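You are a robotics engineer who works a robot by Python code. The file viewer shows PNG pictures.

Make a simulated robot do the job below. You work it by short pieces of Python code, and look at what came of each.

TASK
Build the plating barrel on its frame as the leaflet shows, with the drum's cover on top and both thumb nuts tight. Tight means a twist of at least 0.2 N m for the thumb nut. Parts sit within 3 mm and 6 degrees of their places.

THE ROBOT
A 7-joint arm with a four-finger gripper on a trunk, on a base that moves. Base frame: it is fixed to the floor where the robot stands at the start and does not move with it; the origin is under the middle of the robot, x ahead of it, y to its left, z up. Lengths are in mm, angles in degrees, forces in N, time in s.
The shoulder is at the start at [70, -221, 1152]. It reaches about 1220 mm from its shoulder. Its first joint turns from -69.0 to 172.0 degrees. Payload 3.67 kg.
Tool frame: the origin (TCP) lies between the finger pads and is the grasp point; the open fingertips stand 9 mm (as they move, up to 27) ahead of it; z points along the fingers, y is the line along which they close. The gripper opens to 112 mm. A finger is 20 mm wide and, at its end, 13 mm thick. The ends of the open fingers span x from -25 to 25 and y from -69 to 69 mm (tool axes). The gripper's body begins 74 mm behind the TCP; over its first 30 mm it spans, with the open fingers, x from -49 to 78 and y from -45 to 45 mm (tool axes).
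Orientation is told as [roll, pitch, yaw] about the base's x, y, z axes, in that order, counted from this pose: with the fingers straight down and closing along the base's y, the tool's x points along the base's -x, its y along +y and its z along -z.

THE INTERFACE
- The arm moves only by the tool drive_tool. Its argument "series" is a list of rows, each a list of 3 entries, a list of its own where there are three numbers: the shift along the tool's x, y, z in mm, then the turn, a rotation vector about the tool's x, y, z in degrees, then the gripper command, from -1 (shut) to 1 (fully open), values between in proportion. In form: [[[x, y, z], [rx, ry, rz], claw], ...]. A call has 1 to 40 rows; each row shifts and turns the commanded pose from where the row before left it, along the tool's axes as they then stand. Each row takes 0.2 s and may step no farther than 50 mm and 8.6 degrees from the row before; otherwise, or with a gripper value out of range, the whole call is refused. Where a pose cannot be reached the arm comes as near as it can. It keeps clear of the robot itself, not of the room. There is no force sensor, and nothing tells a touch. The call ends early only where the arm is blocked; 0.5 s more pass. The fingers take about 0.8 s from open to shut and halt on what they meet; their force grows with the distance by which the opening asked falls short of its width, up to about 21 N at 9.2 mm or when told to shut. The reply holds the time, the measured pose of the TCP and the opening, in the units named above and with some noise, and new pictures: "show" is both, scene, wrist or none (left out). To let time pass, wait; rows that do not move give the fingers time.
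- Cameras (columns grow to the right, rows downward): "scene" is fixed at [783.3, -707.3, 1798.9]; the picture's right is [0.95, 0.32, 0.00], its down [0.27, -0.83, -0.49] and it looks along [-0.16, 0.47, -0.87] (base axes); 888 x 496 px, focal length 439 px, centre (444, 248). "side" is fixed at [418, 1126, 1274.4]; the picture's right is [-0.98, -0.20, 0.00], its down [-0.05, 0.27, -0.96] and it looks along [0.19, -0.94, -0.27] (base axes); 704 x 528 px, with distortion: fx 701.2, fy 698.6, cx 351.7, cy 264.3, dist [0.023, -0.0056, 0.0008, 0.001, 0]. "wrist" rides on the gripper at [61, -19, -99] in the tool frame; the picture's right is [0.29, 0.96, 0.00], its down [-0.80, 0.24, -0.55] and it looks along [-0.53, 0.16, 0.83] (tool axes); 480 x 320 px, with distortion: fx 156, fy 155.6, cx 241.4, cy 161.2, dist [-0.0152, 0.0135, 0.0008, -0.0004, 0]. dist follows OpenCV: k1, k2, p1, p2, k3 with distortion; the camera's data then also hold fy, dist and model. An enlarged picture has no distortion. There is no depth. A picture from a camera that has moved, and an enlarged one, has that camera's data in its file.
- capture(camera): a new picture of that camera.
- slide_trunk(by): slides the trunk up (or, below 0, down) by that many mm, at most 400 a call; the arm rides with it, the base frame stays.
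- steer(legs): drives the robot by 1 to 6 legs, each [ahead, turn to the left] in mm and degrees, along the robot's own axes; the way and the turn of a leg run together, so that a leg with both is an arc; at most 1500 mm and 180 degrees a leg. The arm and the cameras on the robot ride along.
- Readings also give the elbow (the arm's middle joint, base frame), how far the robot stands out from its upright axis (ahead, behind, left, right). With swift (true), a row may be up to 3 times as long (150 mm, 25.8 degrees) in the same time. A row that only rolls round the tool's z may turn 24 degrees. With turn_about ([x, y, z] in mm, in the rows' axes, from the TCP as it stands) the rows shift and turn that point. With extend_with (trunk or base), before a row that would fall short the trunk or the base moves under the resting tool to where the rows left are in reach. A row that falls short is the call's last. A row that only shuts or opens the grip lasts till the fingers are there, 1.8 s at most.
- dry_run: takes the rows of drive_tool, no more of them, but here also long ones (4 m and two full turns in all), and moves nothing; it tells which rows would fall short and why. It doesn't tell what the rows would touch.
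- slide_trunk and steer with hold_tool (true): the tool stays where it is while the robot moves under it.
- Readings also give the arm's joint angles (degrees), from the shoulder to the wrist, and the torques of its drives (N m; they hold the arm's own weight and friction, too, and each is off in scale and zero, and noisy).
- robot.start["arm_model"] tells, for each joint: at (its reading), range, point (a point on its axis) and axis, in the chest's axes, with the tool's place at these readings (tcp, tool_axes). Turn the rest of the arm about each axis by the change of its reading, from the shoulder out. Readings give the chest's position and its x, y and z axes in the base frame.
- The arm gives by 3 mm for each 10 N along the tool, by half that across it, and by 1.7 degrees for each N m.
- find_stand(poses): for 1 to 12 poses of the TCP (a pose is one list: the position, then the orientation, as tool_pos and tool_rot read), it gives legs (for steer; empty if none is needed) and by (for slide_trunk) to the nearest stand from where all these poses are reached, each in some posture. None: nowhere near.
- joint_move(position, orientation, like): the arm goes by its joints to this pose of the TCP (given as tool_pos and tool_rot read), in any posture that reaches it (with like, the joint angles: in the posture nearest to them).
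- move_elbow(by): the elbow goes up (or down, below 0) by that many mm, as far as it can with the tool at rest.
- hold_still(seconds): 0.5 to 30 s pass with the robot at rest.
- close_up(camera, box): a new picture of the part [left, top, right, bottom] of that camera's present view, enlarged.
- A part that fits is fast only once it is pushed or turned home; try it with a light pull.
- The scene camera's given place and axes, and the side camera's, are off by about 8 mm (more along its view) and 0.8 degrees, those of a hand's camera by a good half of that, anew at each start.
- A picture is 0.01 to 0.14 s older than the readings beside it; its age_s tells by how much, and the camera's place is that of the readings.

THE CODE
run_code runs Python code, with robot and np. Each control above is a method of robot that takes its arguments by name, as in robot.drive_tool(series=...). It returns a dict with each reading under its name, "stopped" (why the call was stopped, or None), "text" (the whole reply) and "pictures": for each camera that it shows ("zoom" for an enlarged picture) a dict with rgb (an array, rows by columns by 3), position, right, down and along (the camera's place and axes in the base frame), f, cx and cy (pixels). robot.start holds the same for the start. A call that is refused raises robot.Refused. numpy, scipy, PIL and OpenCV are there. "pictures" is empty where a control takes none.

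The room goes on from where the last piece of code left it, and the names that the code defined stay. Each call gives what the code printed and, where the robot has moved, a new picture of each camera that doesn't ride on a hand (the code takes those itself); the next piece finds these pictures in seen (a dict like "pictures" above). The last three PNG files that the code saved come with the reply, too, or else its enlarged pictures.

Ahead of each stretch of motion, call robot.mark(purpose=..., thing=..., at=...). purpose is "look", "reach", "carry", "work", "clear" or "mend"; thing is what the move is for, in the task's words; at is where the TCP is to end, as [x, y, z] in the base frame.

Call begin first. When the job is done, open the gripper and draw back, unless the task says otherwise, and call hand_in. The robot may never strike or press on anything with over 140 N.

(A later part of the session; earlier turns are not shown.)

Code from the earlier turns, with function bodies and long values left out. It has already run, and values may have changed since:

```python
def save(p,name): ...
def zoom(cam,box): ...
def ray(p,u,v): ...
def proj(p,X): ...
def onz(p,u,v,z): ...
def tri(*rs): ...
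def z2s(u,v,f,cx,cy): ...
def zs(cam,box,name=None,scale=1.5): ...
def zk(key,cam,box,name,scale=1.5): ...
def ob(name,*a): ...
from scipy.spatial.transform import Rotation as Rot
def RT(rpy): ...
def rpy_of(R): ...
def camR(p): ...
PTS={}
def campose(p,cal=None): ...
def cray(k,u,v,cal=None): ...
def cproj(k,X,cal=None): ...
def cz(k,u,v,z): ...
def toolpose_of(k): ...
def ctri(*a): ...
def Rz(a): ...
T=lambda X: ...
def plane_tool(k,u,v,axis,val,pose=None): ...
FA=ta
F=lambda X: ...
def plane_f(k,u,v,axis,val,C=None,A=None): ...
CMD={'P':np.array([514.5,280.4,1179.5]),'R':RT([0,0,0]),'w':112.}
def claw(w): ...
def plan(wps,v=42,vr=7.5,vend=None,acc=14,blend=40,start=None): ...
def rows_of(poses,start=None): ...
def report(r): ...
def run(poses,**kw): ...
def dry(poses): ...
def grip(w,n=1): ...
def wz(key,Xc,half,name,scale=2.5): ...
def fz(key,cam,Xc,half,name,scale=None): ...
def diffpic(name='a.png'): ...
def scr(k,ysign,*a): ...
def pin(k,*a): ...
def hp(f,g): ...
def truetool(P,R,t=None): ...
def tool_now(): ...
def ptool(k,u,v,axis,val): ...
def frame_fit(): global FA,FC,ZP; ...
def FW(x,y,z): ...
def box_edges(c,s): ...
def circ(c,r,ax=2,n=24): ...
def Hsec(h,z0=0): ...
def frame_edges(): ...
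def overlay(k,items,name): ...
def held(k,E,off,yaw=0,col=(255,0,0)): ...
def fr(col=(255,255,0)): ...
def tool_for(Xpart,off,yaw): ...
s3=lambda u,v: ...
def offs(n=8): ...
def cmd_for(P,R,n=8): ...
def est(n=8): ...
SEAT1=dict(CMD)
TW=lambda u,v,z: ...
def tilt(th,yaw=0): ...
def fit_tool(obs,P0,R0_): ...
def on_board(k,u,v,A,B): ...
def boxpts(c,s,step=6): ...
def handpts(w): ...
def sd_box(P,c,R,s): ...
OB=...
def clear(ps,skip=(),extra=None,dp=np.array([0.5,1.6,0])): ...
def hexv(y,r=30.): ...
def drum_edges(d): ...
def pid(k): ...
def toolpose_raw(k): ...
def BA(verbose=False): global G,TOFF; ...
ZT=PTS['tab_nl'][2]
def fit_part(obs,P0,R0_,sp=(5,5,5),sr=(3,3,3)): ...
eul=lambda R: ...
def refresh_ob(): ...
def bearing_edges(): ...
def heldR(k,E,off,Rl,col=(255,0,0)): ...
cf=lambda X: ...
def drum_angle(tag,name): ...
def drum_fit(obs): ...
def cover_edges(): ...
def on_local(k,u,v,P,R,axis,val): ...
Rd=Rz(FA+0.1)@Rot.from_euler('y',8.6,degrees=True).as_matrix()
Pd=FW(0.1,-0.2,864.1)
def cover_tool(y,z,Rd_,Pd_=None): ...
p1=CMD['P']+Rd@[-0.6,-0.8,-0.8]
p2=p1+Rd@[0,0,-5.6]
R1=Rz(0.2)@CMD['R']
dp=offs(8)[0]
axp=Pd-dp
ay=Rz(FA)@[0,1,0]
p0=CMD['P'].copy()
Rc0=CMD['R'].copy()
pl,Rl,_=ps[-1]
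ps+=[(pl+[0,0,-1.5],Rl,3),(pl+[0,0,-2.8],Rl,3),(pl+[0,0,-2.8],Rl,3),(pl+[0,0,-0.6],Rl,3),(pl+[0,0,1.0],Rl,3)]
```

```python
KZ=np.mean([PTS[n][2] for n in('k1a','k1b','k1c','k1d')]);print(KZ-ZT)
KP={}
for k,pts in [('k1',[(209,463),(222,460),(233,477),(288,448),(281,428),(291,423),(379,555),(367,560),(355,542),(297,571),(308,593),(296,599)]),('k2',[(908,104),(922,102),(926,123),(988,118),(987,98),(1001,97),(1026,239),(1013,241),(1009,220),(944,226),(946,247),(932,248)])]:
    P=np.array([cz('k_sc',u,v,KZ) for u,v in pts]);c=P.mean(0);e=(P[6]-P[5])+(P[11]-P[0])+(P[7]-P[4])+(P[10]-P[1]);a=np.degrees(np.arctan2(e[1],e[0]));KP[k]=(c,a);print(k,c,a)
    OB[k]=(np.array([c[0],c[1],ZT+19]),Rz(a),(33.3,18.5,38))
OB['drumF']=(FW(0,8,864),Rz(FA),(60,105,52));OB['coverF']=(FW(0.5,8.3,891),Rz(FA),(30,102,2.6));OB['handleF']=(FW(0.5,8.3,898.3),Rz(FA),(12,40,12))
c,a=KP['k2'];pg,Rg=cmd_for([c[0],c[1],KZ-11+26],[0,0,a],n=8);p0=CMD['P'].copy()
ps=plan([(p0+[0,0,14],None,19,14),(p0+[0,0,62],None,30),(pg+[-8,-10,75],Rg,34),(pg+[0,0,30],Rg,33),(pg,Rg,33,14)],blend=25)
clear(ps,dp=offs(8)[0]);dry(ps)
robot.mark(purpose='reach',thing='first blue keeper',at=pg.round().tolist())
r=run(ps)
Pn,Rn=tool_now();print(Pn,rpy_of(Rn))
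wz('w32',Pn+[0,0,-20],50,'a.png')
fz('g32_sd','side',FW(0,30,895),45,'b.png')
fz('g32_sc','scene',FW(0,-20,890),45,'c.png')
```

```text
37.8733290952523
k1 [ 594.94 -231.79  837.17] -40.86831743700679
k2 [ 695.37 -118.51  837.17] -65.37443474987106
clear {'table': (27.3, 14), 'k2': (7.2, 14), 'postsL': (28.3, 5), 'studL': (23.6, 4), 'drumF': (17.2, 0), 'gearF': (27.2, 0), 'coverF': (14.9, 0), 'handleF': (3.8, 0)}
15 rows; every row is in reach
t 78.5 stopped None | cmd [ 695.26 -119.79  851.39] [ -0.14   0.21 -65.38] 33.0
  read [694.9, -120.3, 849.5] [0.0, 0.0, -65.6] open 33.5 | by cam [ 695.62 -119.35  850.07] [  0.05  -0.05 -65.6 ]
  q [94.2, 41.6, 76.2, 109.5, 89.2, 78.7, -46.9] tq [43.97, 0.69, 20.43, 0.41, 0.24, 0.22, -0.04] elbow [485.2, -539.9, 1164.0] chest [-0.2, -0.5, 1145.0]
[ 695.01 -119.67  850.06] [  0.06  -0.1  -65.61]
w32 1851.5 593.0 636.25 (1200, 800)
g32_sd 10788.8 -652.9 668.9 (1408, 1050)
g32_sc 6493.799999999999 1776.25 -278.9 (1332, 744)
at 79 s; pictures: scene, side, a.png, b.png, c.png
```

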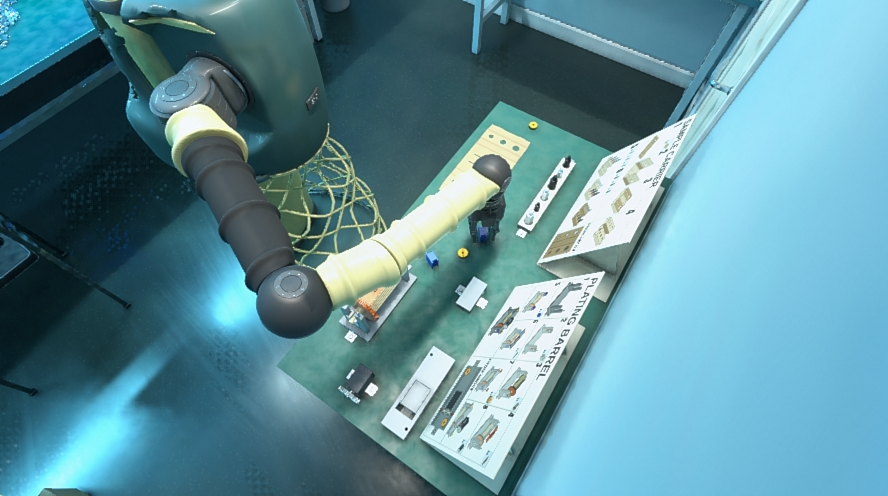

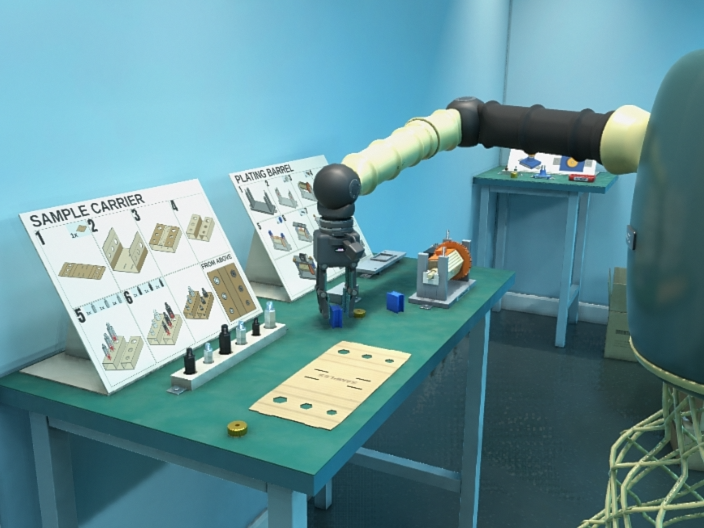

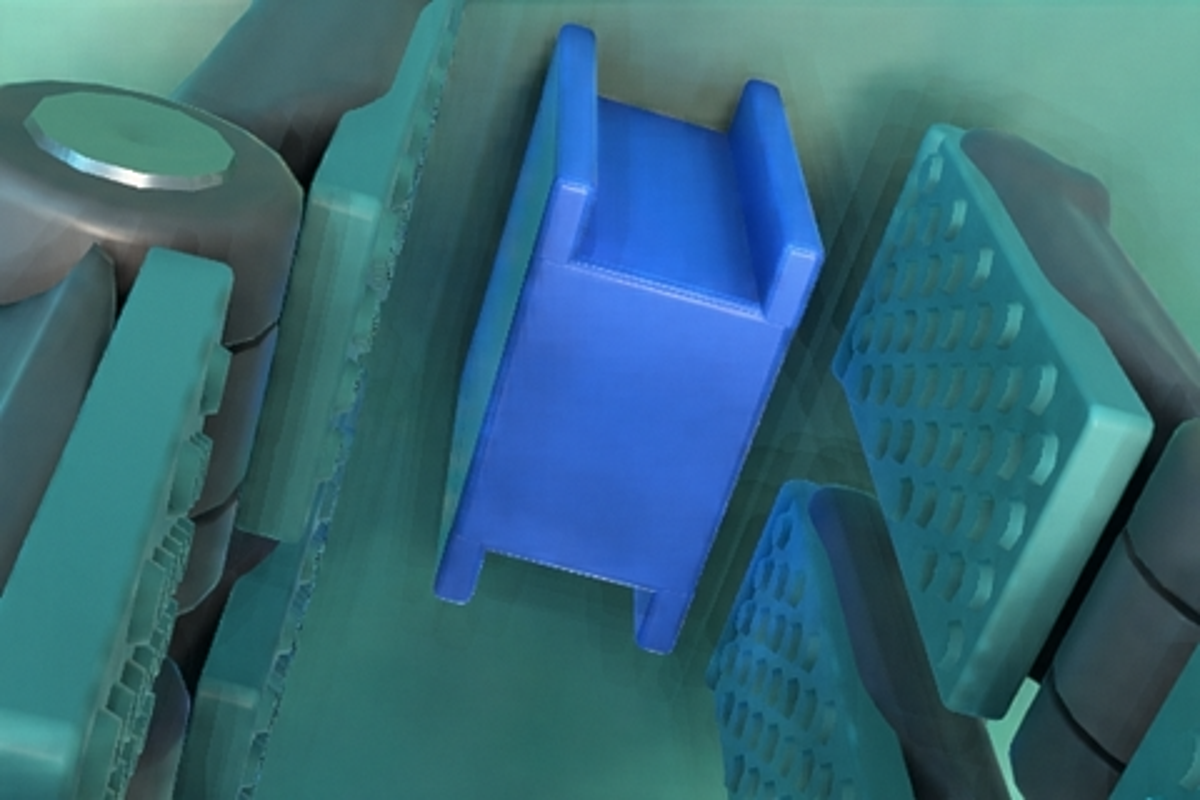

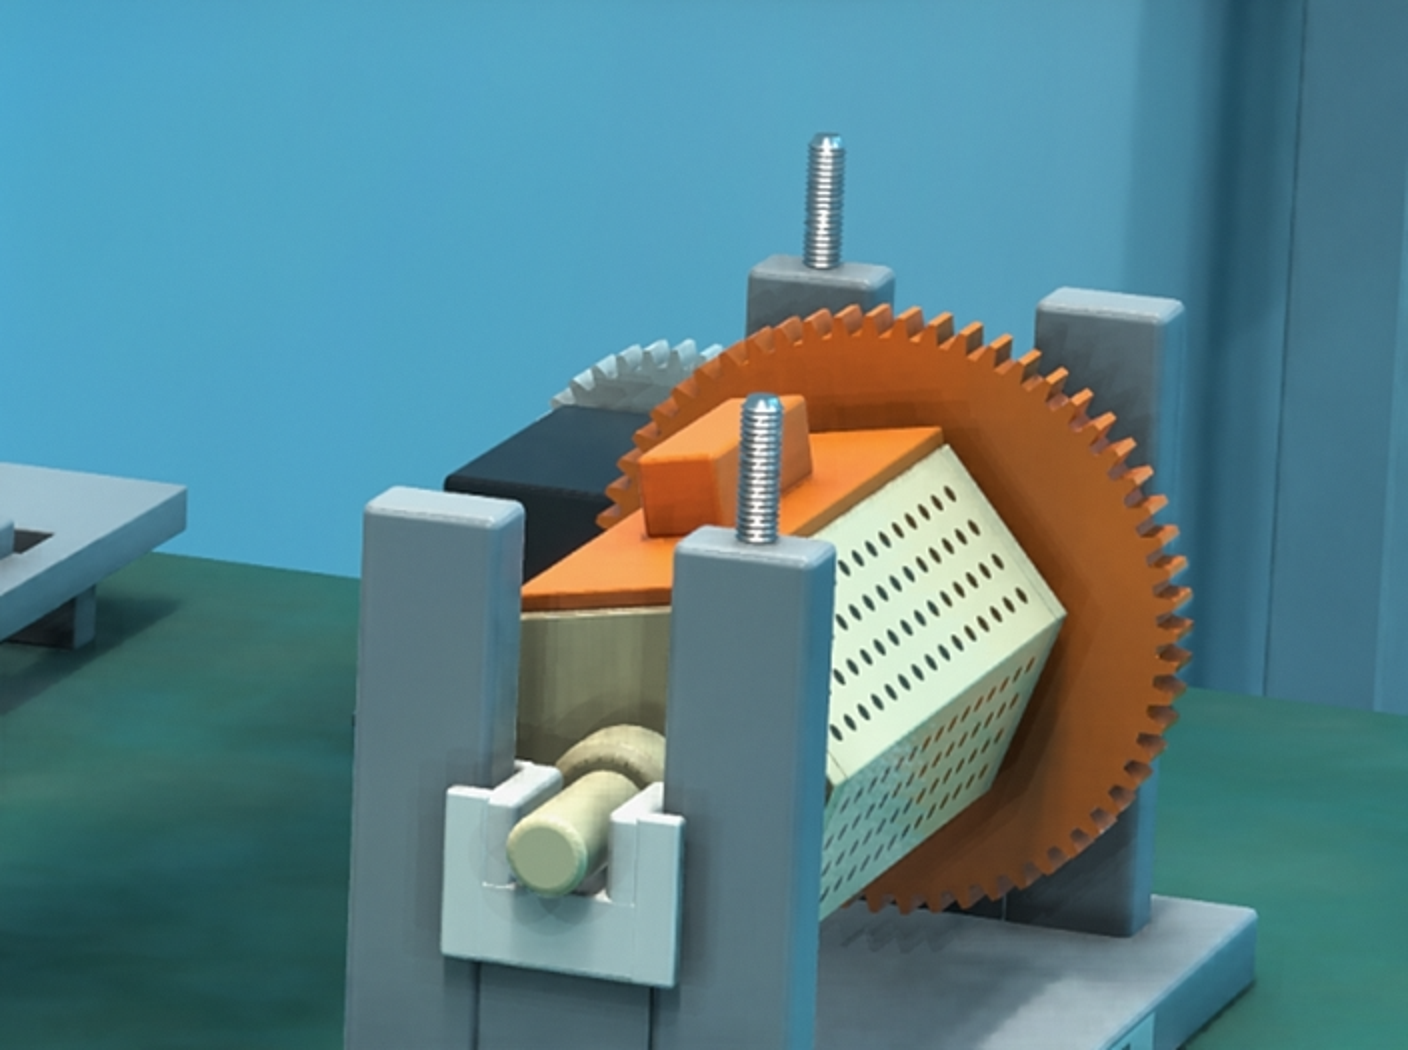

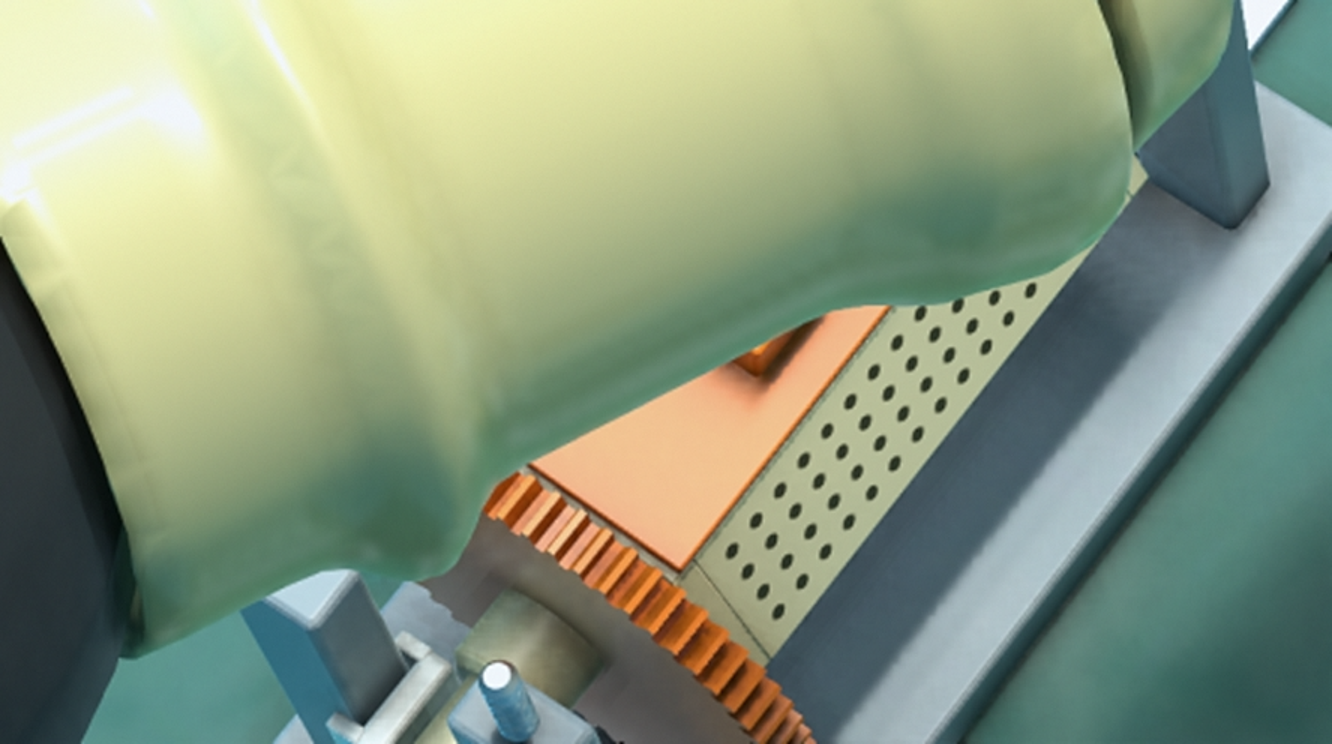

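```python
import inspect
print(CMD)
print(OB)
wz('a1',np.array([695.37,-118.51,830]),90,'a1.png')
fz('a2','side',FW(0,0,870),60,'a2.png')
```

```text
{'P': array([ 695.26, -119.79,  851.39]), 'R': array([[-0.42,  0.91, -0.  ],
       [ 0.91,  0.42,  0.  ],
       [ 0.  , -0.  , -1.  ]]), 'w': 33.0}
(wps, v=42, vr=7.5, vend=None, acc=14, blend=40, start=None)
{'PB': (array([ 837.9 , -452.38,  933.73]), array([[ 0.84,  0.26,  0.48],
       [-0.22,  0.97, -0.13],
       [-0.5 ,  0.  ,  0.87]]), (4, 420, 300)), 'SC': (array([982.47,  34.15, 933.65]), array([[ 0.84,  0.26,  0.48],
       [-0.22,  0.97, -0.13],
       [-0.5 ,  0.  ,  0.87]]), (4, 420, 300)), 'table': (array([ 676.43, -180.14,  778.97]), array([[ 0.97,  0.26,  0.  ],
       [-0.26,  0.97, -0.  ],
       [-0.  ,  0.  ,  1.  ]]), (800, 1200, 40)), 'wall': (array([1091.94, -290.79, 1000.  ]), array([[ 0.97,  0.26,  0.  ],
       [-0.26,  0.97, -0.  ],
       [-0.  ,  0.  ,  1.  ]]), (100, 3000, 2000)), 'k2': (array([ 695.37, -118.51,  818.3 ]), array([[ 0.42,  0.91,  0.  ],
       [-0.91,  0.42, -0.  ],
       [-0.  ,  0.  ,  1.  ]]), (33.3, 18.5, 38)), 'k1': (array([ 594.94, -231.79,  818.3 ]), array([[ 0.76,  0.65,  0.  ],
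       [-0.65,  0.76, -0.  ],
       [-0.  ,  0.  ,  1.  ]]), (33.3, 18.5, 38)), 'rack': (array([834.39,  74.38, 834.3 ]), array([[ 0.97,  0.26,  0.  ],
       [-0.26,  0.97, -0.  ],
       [-0.  ,  0.  ,  1.  ]]), (42, 280, 70)), 'postsL': (array([ 526.45, -295.63,  859.72]), array([[ 0.97,  0.26,  0.  ],
       [-0.26,  0.97, -0.  ],
       [-0.  ,  0.  ,  1.  ]]), (65, 12, 96)), 'postsR': (array([ 485.16, -450.21,  859.72]), array([[ 0.97,  0.26,  0.  ],
       [-0.26,  0.97, -0.  ],
       [-0.  ,  0.  ,  1.  ]]), (65, 12, 96)), 'studL': (array([ 504.81, -289.85,  917.72]), array([[ 0.97,  0.26,  0.  ],
       [-0.26,  0.97, -0.  ],
       [-0.  ,  0.  ,  1.  ]]), (6, 6, 20)), 'studR': (array([ 506.8 , -455.99,  917.72]), array([[ 0.97,  0.26,  0.  ],
       [-0.26,  0.97, -0.  ],
       [-0.  ,  0.  ,  1.  ]]), (6, 6, 20)), 'drumF': (array([ 507.87, -365.19,  864.  ]), array([[ 0.97,  0.26,  0.  ],
       [-0.26,  0.97, -0.  ],
       [-0.  ,  0.  ,  1.  ]]), (60, 105, 52)), 'gearF': (array([ 493.29, -419.77,  863.8 ]), array([[ 0.97,  0.26,  0.  ],
       [-0.26,  0.97, -0.  ],
       [-0.  ,  0.  ,  1.  ]]), (93, 8.5, 93)), 'coverF': (array([ 508.43, -365.03,  891.  ]), array([[ 0.97,  0.26,  0.  ],
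       [-0.26,  0.97, -0.  ],
       [-0.  ,  0.  ,  1.  ]]), (30, 102, 2.6)), 'handleF': (array([ 508.43, -365.03,  898.3 ]), array([[ 0.97,  0.26,  0.  ],
       [-0.26,  0.97, -0.  ],
       [-0.  ,  0.  ,  1.  ]]), (12, 40, 12))}
a1 1031.75 589.25 535.75 (1200, 800)
a2 8149.6 -366.9 540.1 (1408, 1050)
at 79 s; pictures: a1.png, a2.png
```

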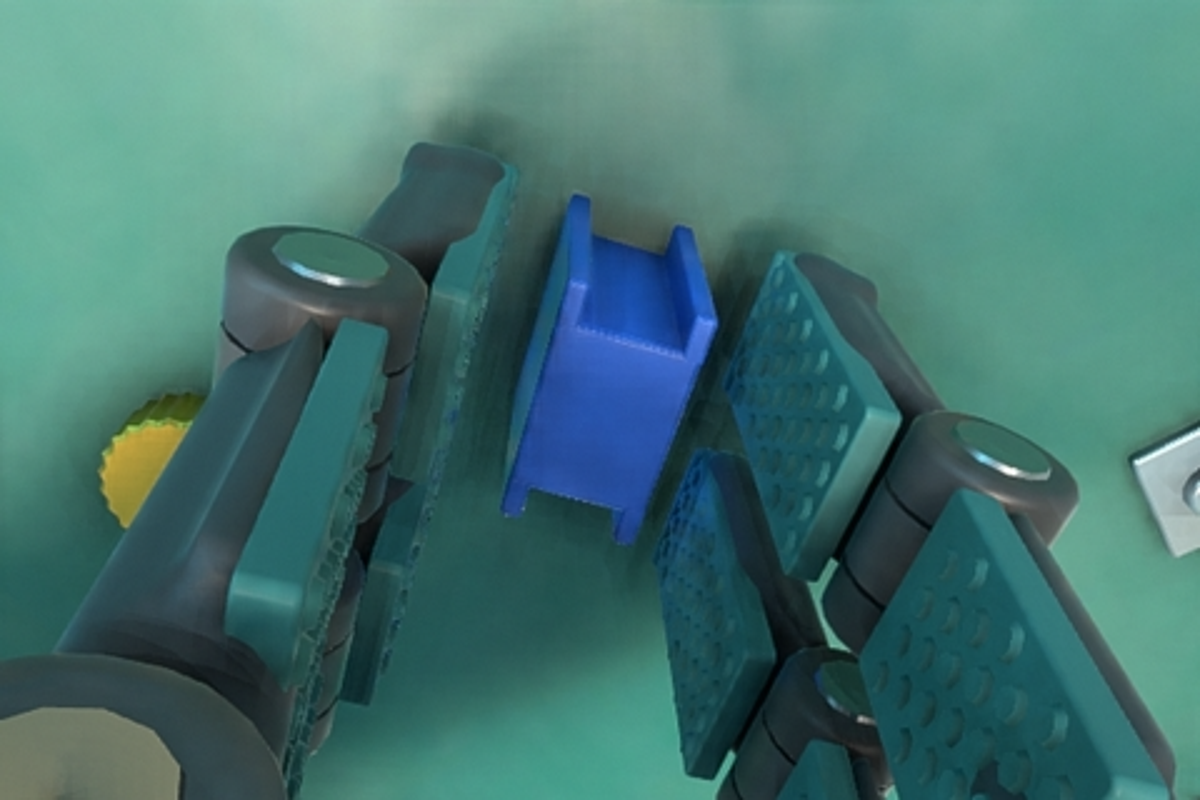

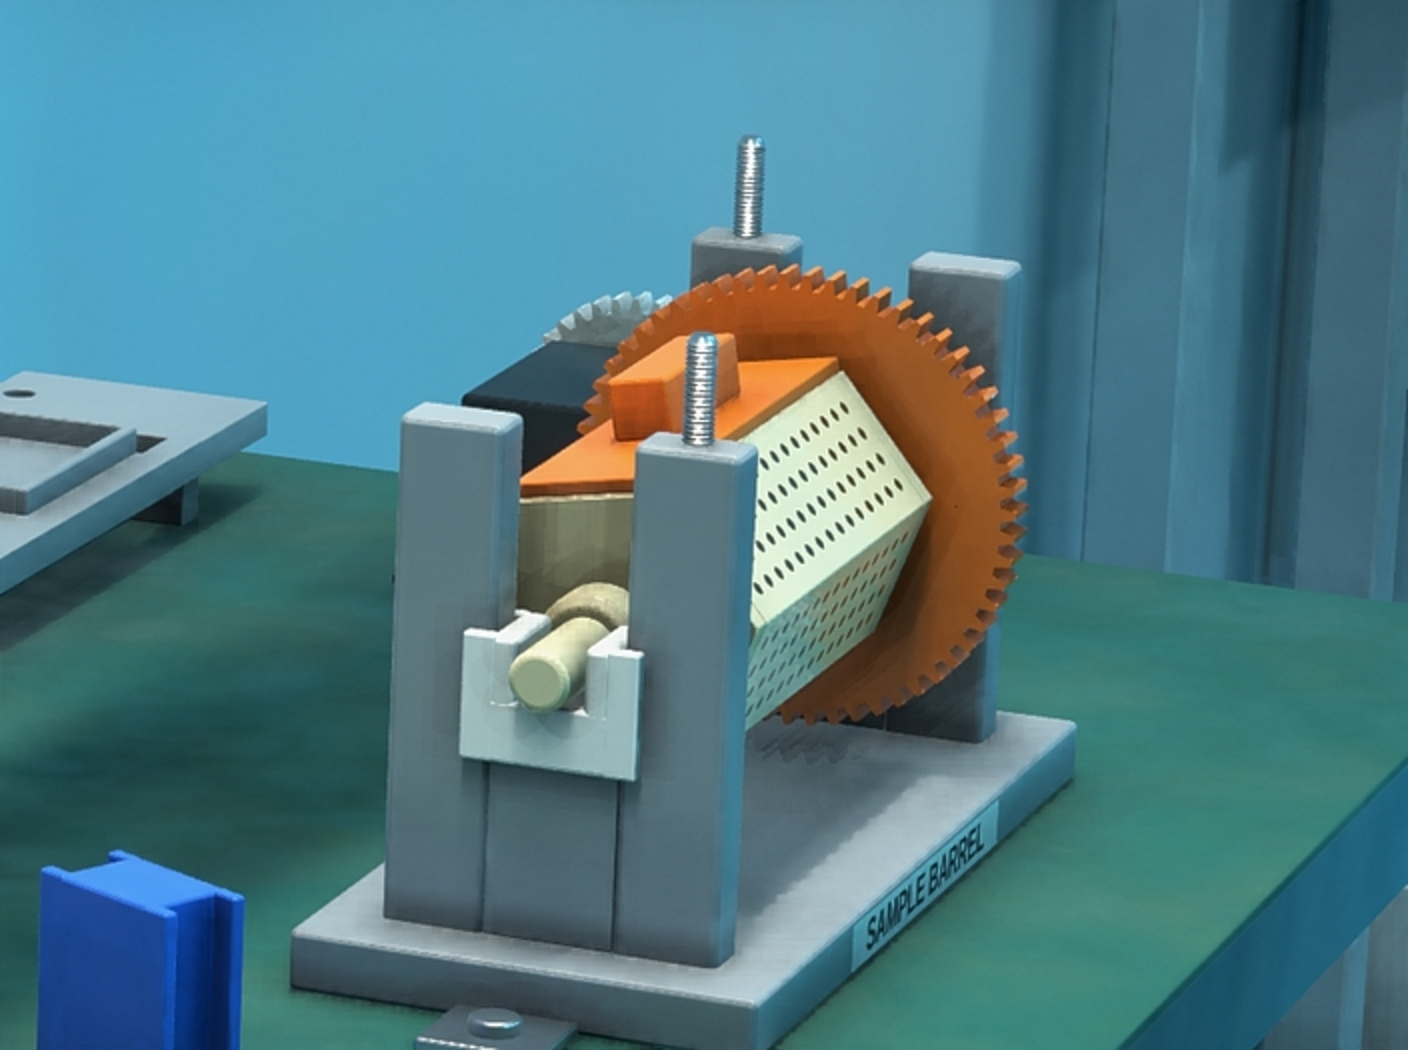

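```python
robot.mark(purpose='reach',thing='keeper',at=[695.0,-119.7,850.5])
r=run(grip(10))
wz('a3',np.array([695.37,-118.51,830]),60,'a3.png')
fz('a4','side',np.array([695.37,-118.51,830]),60,'a4.png')
```

```text
t 79.1 stopped None | cmd [ 695.26 -119.79  851.39] [ -0.14   0.21 -65.38] 10
  read [694.9, -120.1, 850.0] [0.0, 0.1, -65.6] open 19.5 | by cam [ 695.68 -119.19  850.53] [  0.05  -0.01 -65.61]
  q [94.2, 41.6, 76.2, 109.5, 89.3, 78.7, -46.9] tq [44.17, 0.31, 19.85, 0.31, 0.2, 0.31, 0.02] elbow [485.2, -539.9, 1164.0] chest [-0.2, -0.6, 1145.0]
a3 1548.5 584.0 603.0 (1200, 800)
a4 8156.8 898.7 -8.1 (1408, 1050)
at 79 s; pictures: scene, side, a3.png, a4.png
```

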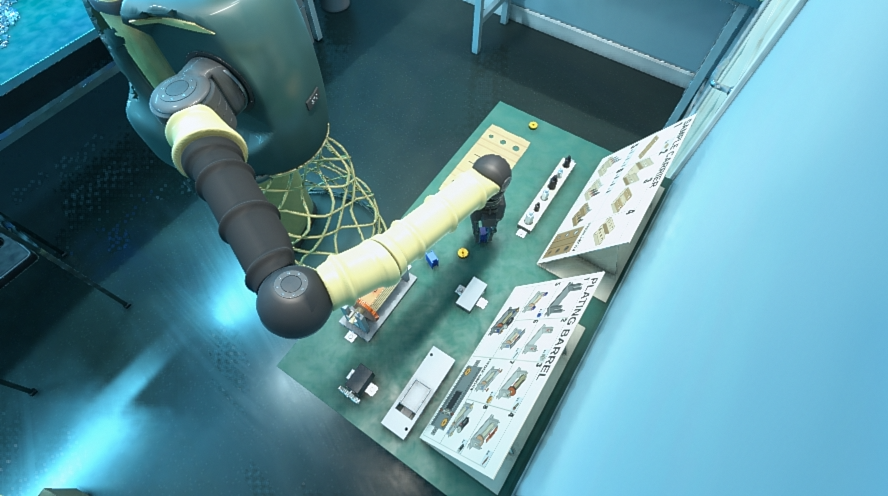

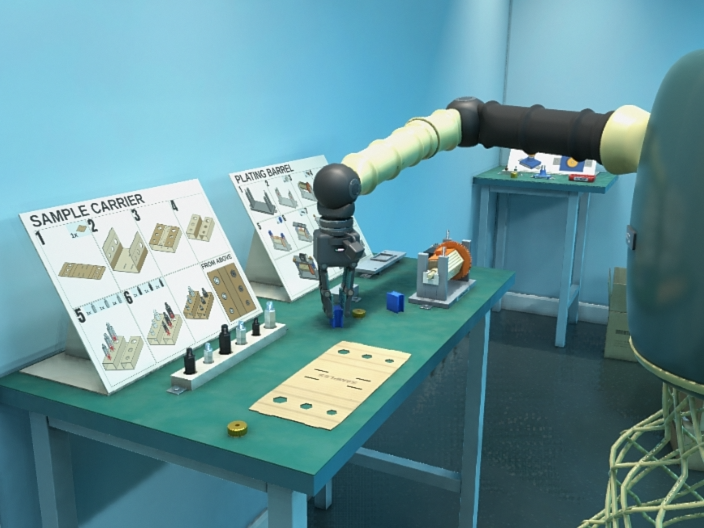

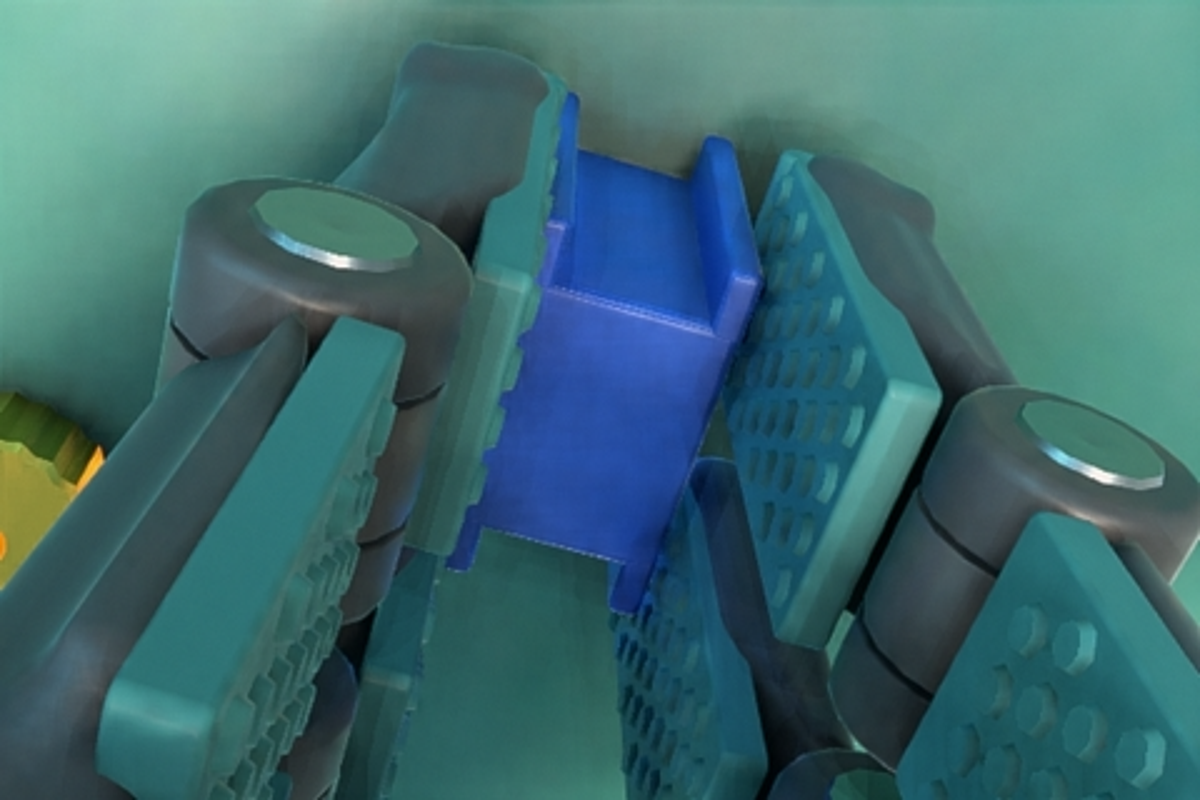

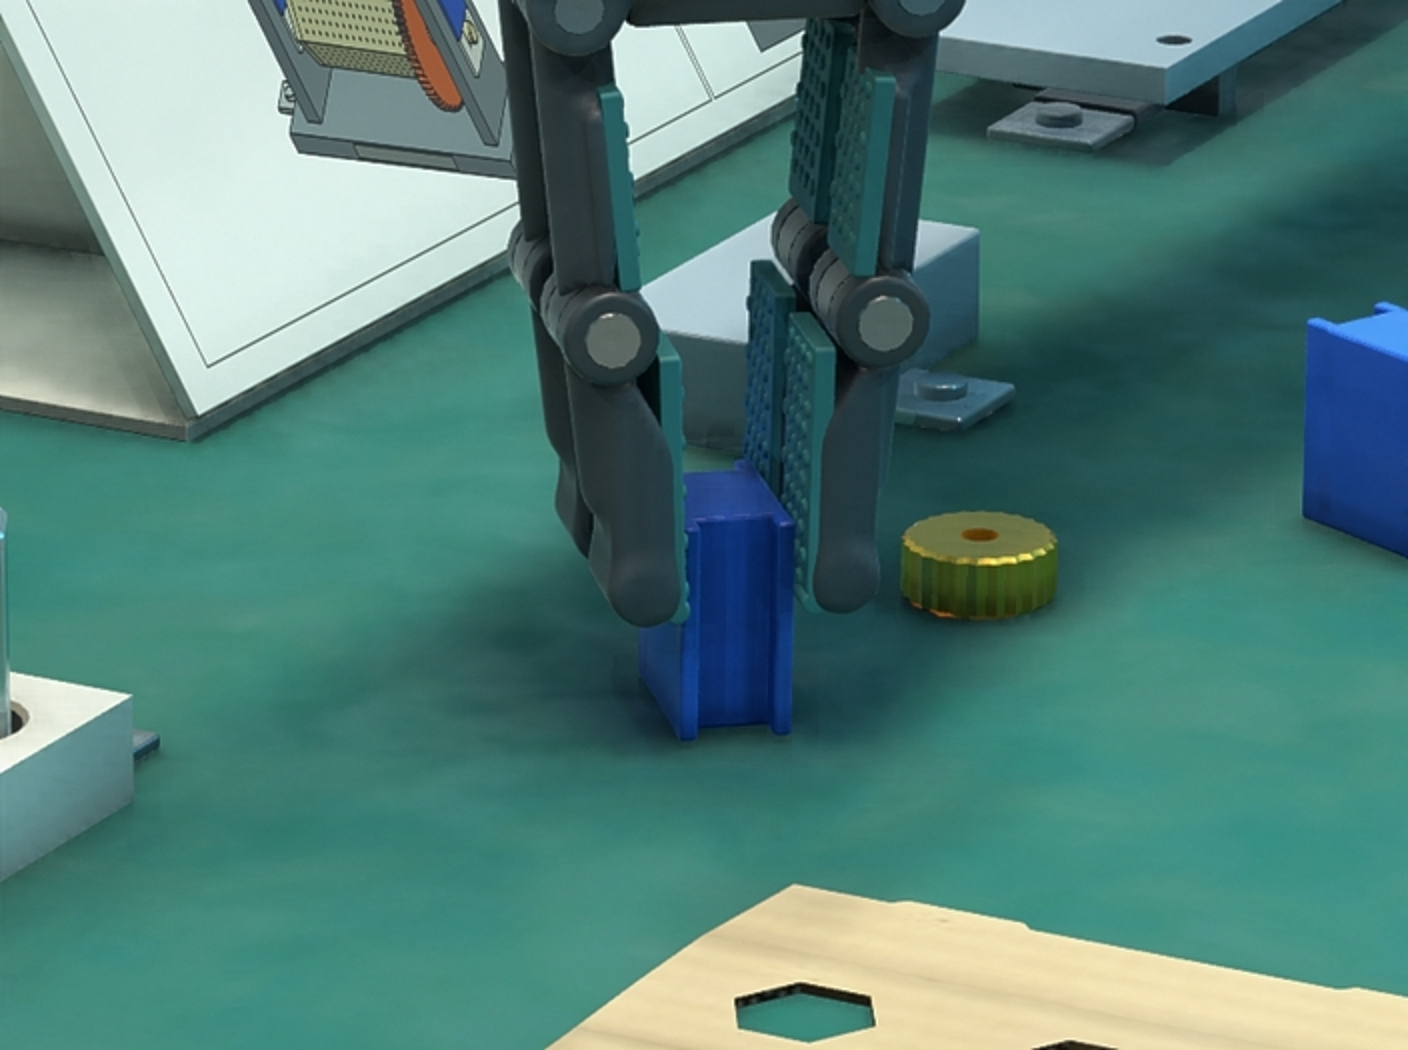

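```python
Pt,Rt=est();print('est',Pt,rpy_of(Rt),'now',tool_now()[0])
zt=Pt[2]-837.17
for n,u,v in [('gr near R',712,333),('gr near L',552,286),('gr far L',483,526),('gr far R',626,563),('fl near R out',760,281),('fl near R in',735,275),('fl near L in',567,226),('fl far L in',468,571),('fl far R in',610,610),('fl far R out',634,614)]:
    print(n,ptool('a3',u,v,2,zt))
for n,u,v in [('b gr L',578,150),('b gr R',692,178),('b fl L',578,97),('b fl R in',707,138),('b fl R out',730,141)]:
    print(n,ptool('a3',u,v,2,zt+37.87))
for n,u,v,ax,val in [('tipL',652,627,0,-20),('tipR',845,613,0,-20),('ktop',700,521,0,-16.6),('kbot',690,739,0,-16.6),('kbotR',785,734,0,-16.6)]:
    print(n,ptool('a4',u,v,ax,val),ptool('a4',u,v,ax,-val))
```

```text
est [ 695.33 -118.69  851.63] [ -0.05  -0.01 -65.47] now [ 695.07 -119.5   850.51]
gr near R [12.41  6.37 14.46]
gr near L [12.5  -7.15 14.46]
gr far L [-10.49  -6.75  14.46]
gr far R [-10.48   6.37  14.46]
fl near R out [17.7   8.54 14.46]
fl near R in [17.59  6.47 14.46]
fl near L in [17.57 -7.41 14.46]
fl far L in [-15.36  -6.84  14.46]
fl far R in [-15.67   6.51  14.46]
fl far R out [-15.45   8.72  14.46]
b gr L [12.4  -5.11 52.33]
b gr R [13.03  6.76 52.33]
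b fl L [17.41 -6.62 52.33]
b fl R in [17.29  6.87 52.33]
b fl R out [17.68  9.17 52.33]
tipL [-20.     6.69  43.72] [20.   14.83 28.93]
tipR [-20.   -26.74  43.53] [ 20.   -17.55  28.75]
ktop [-16.6   -0.76  24.13] [16.6   6.2  12.34]
kbot [-16.6    0.73  63.04] [16.6   7.66 50.23]
kbotR [-16.6  -15.74  63.35] [16.6  -8.39 50.53]
at 79 s; pictures: none, as the robot has not moved
```

```python
KOFF=np.array([1.0,-0.3,14.0])
kp=boxpts((1.0,0,14+19),(33.3,18.5,38),4)
Rs=SEAT1['R'];PL=SEAT1['P'].copy()+np.array([0.19,-0.05,0]);PL[2]=962.2
ps=plan([(CMD['P']+[0,0,45],None,None),(PL+[45,45,32],Rs,None),(PL+[0,0,30],Rs,None),(PL,Rs,None,16)],v=44,blend=35)
clear(ps,skip=('k2',),extra=(kp,19.5),dp=np.array([0,1.1,0.5]));dry(ps)
for p in ps: print(p[0],rpy_of(p[1]))
```

```text
clear {'table': (13.6, 0), 'postsL': (2.9, 13), 'studL': (2.8, 13), 'drumF': (23.6, 13), 'coverF': (22.3, 13)}
14 rows; every row is in reach
[ 695.26 -119.79  864.12] [ -0.14   0.21 -65.38]
[ 694.39 -120.71  887.75] [ -0.14   0.21 -65.02]
[ 682.93 -132.95  906.24] [ -0.15   0.17 -60.28]
[ 665.92 -151.12  919.82] [ -0.17   0.11 -53.25]
[ 648.91 -169.28  933.4 ] [ -0.19   0.05 -46.21]
[ 631.91 -187.44  946.99] [ -0.22  -0.   -39.18]
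[ 614.9  -205.6   960.57] [ -0.26  -0.06 -32.15]
[ 597.89 -223.77  974.15] [ -0.3   -0.1  -25.11]
[ 580.67 -242.12  987.48] [ -0.35  -0.14 -18.2 ]
[ 558.15 -265.2   993.35] [ -0.38  -0.16 -14.83]
[ 537.28 -286.08  992.62] [ -0.38  -0.16 -14.73]
[ 528.83 -294.53  986.2 ] [ -0.38  -0.16 -14.73]
[ 527.79 -295.58  972.62] [ -0.38  -0.16 -14.73]
[ 527.79 -295.58  962.2 ] [ -0.38  -0.16 -14.73]
at 79 s; pictures: scene, side
```

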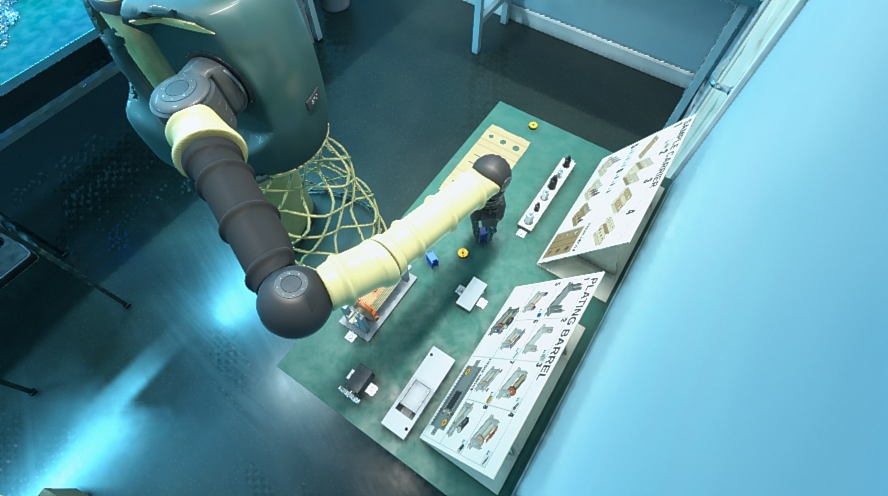

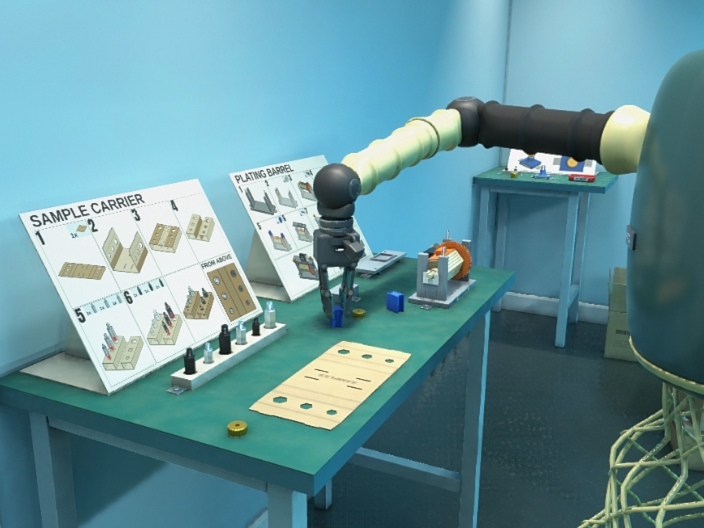

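```python
robot.mark(purpose='carry',thing='keeper',at=[527.8,-294.5,921.9])
r=run(ps)
OB.pop('k2',None)
wz('a5',FW(0,80,912),50,'a5.png')
fz('a6','side',FW(0,80,910),30,'a6.png')
print(F(est()[0]),F(tool_now()[0]))
```

```text
t 82.4 stopped None | cmd [ 527.79 -295.58  962.2 ] [ -0.38  -0.16 -14.73] 10.0
  read [528.1, -294.3, 961.4] [-0.1, -0.3, -14.9] open 19.5 | by cam [ 525.99 -292.79  963.42] [ -0.2   -0.27 -14.83]
  q [101.7, 70.9, 81.0, 133.6, 93.7, 89.0, -102.8] tq [26.88, -4.31, 17.25, -1.36, 0.24, 0.26, -0.03] elbow [270.0, -700.0, 1190.6] chest [0.5, -1.5, 1154.0]
a5 1849.5 617.0 791.0 (1200, 800)
a6 16299.2 -1184.1 777.1 (1408, 1050)
[  0.83  81.55 962.5 ] [ -1.13  81.94 963.41]
at 82 s; pictures: scene, side, a5.png, a6.png
```

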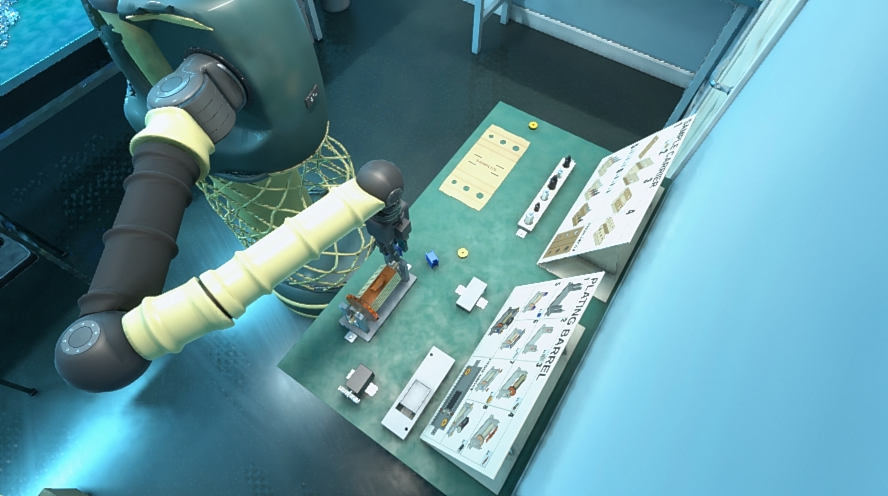

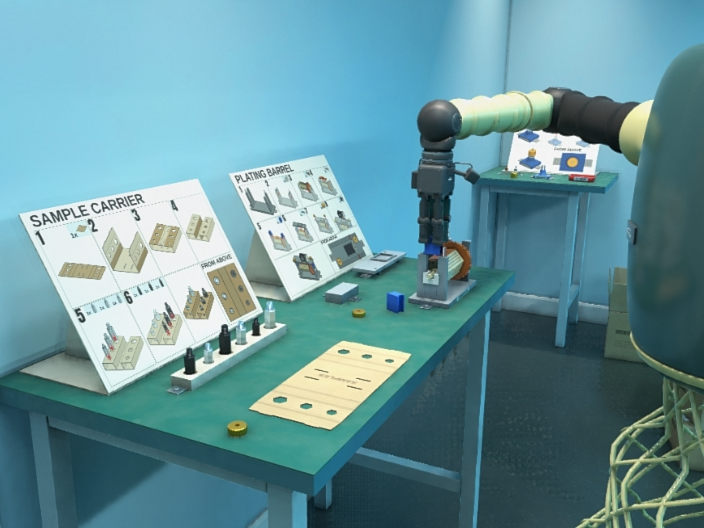

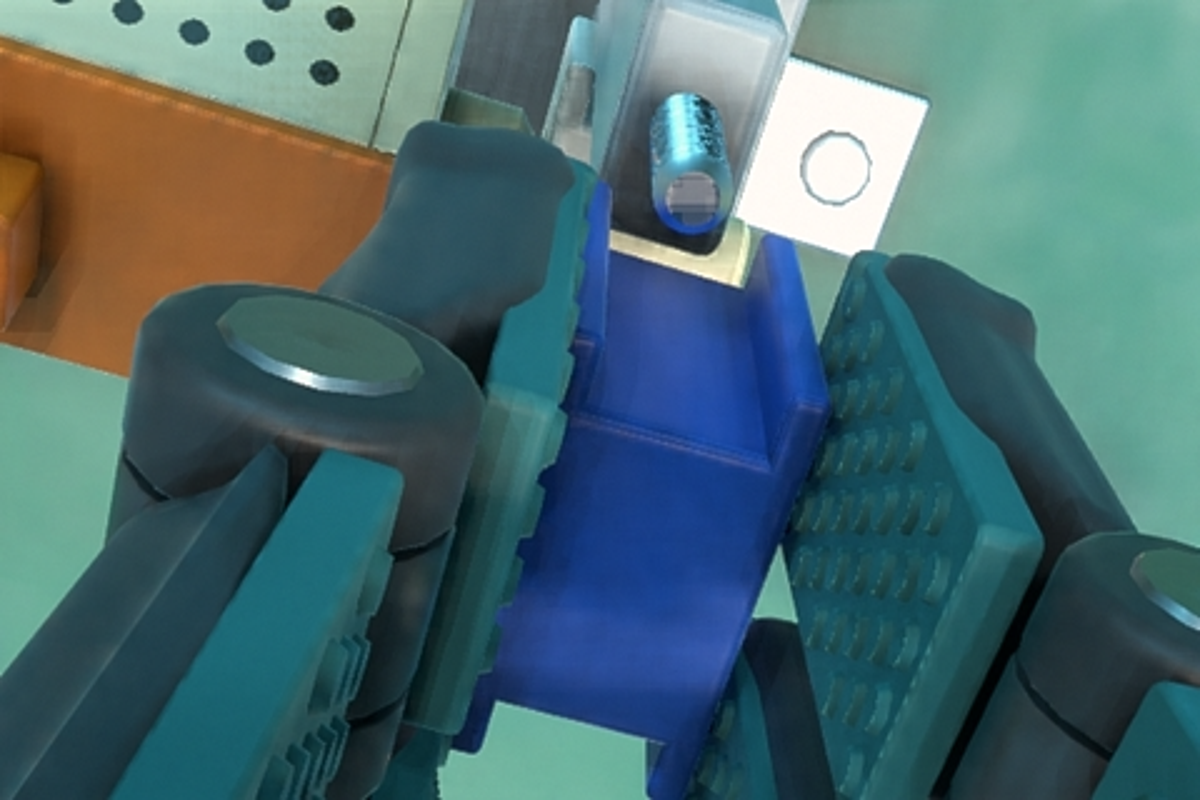

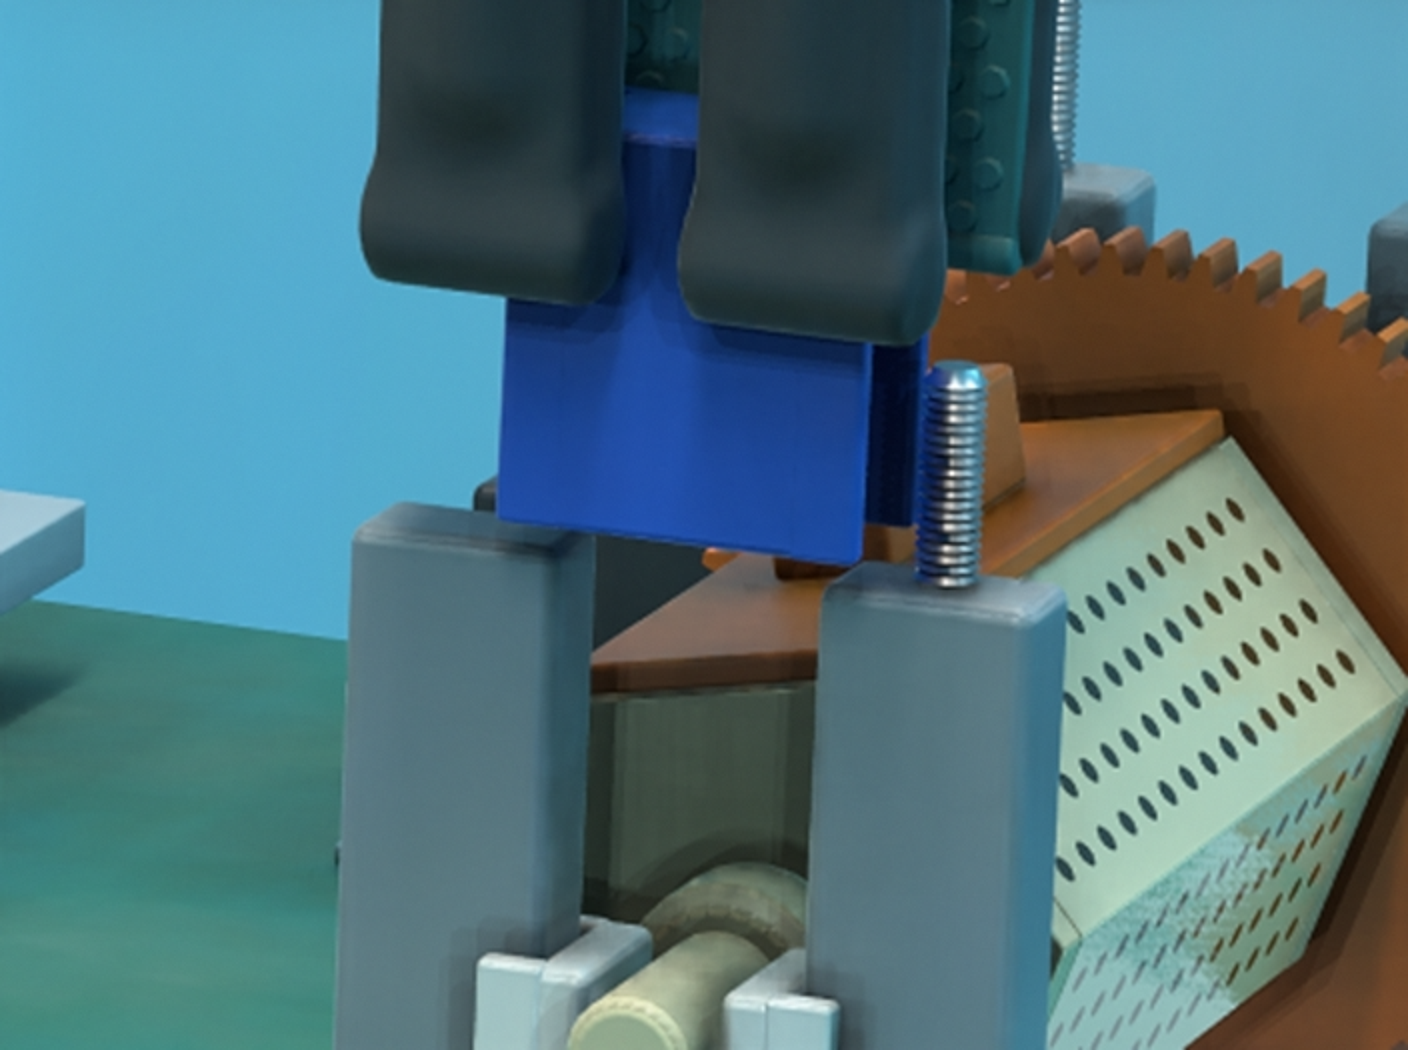

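```python
zb=52.2;zp=54.9
for n,u,v in [('gr L',608,248),('gr R',745,288),('fl L in',609,185),('fl R in',765,235),('fl R out',793,240)]:
    print(n,ptool('a5',u,v,2,zb))
for n,u,v in [('post R1',787,40),('post R2',728,235),('post L1',645,12),('post L2',604,170),('post inner',680,249),('post inner',620,232),('post outer',770,14)]:
    print(n,ptool('a5',u,v,2,zp))
print('stud top',ptool('a5',692,198,2,zp-20))
for n,u,v,y in [('k bl',498,520,89.25),('k br',861,564,89.25),('postF l',353,541,85.75),('postF r',550,560,85.75),('postN l',822,590,85.75),('postN r',1022,620,85.75),('bear l',477,962,89.25),('bear r',832,1012,89.25)]:
    print(n,plane_f('a6',u,v,1,y))
```

```text
gr L [12.55 -5.31 52.2 ]
gr R [12.67  6.79 52.2 ]
fl L in [17.55 -6.73 52.2 ]
fl R in [17.4   6.92 52.2 ]
fl R out [17.68  9.3  52.2 ]
post R1 [31.98  3.85 54.9 ]
post R2 [15.78  4.35 54.9 ]
post L1 [30.68 -7.69 54.9 ]
post L2 [17.91 -7.28 54.9 ]
post inner [13.46  0.81 54.9 ]
post inner [13.36 -4.5  54.9 ]
post outer [33.43  1.89 54.9 ]
stud top [22.92 -1.91 34.9 ]
k bl [ 16.61  89.25 911.05]
k br [-17.79  89.25 911.28]
postF l [ 31.71  85.75 906.41]
postF r [ 12.77  85.75 907.01]
postN l [-13.06  85.75 907.48]
postN r [-31.85  85.75 907.09]
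bear l [ 16.93  89.25 869.59]
bear r [-17.    89.25 869.58]
at 82 s; pictures: none, as the robot has not moved
```

```python
dF=Rz(FA)@np.array([0.6,-1.8,-2.8])
r=run([(CMD['P']+dF,CMD['R'],10.0)])
wz('a7',FW(0,80,912),50,'a7.png')
fz('a8','side',FW(0,80,910),30,'a8.png')
print(F(est()[0]),F(tool_now()[0]))
```

```text
t 82.9 stopped None | cmd [ 527.9  -297.47  959.4 ] [ -0.38  -0.16 -14.73] 10.0
  read [529.4, -296.9, 958.6] [-0.1, -0.3, -14.9] open 19.5 | by cam [ 528.87 -295.03  959.54] [ -0.1   -0.35 -14.81]
  q [101.5, 71.1, 80.7, 133.4, 93.5, 88.8, -103.1] tq [26.91, -3.53, 17.44, -0.72, 0.27, 0.24, 0.05] elbow [269.1, -701.8, 1188.4] chest [0.6, -1.6, 1154.0]
a7 1847.25 593.25 802.5 (1200, 800)
a8 16299.2 -1184.1 777.1 (1408, 1050)
[  1.58  79.77 959.53] [  2.23  80.51 959.53]
at 83 s; pictures: scene, side, a7.png, a8.png
```

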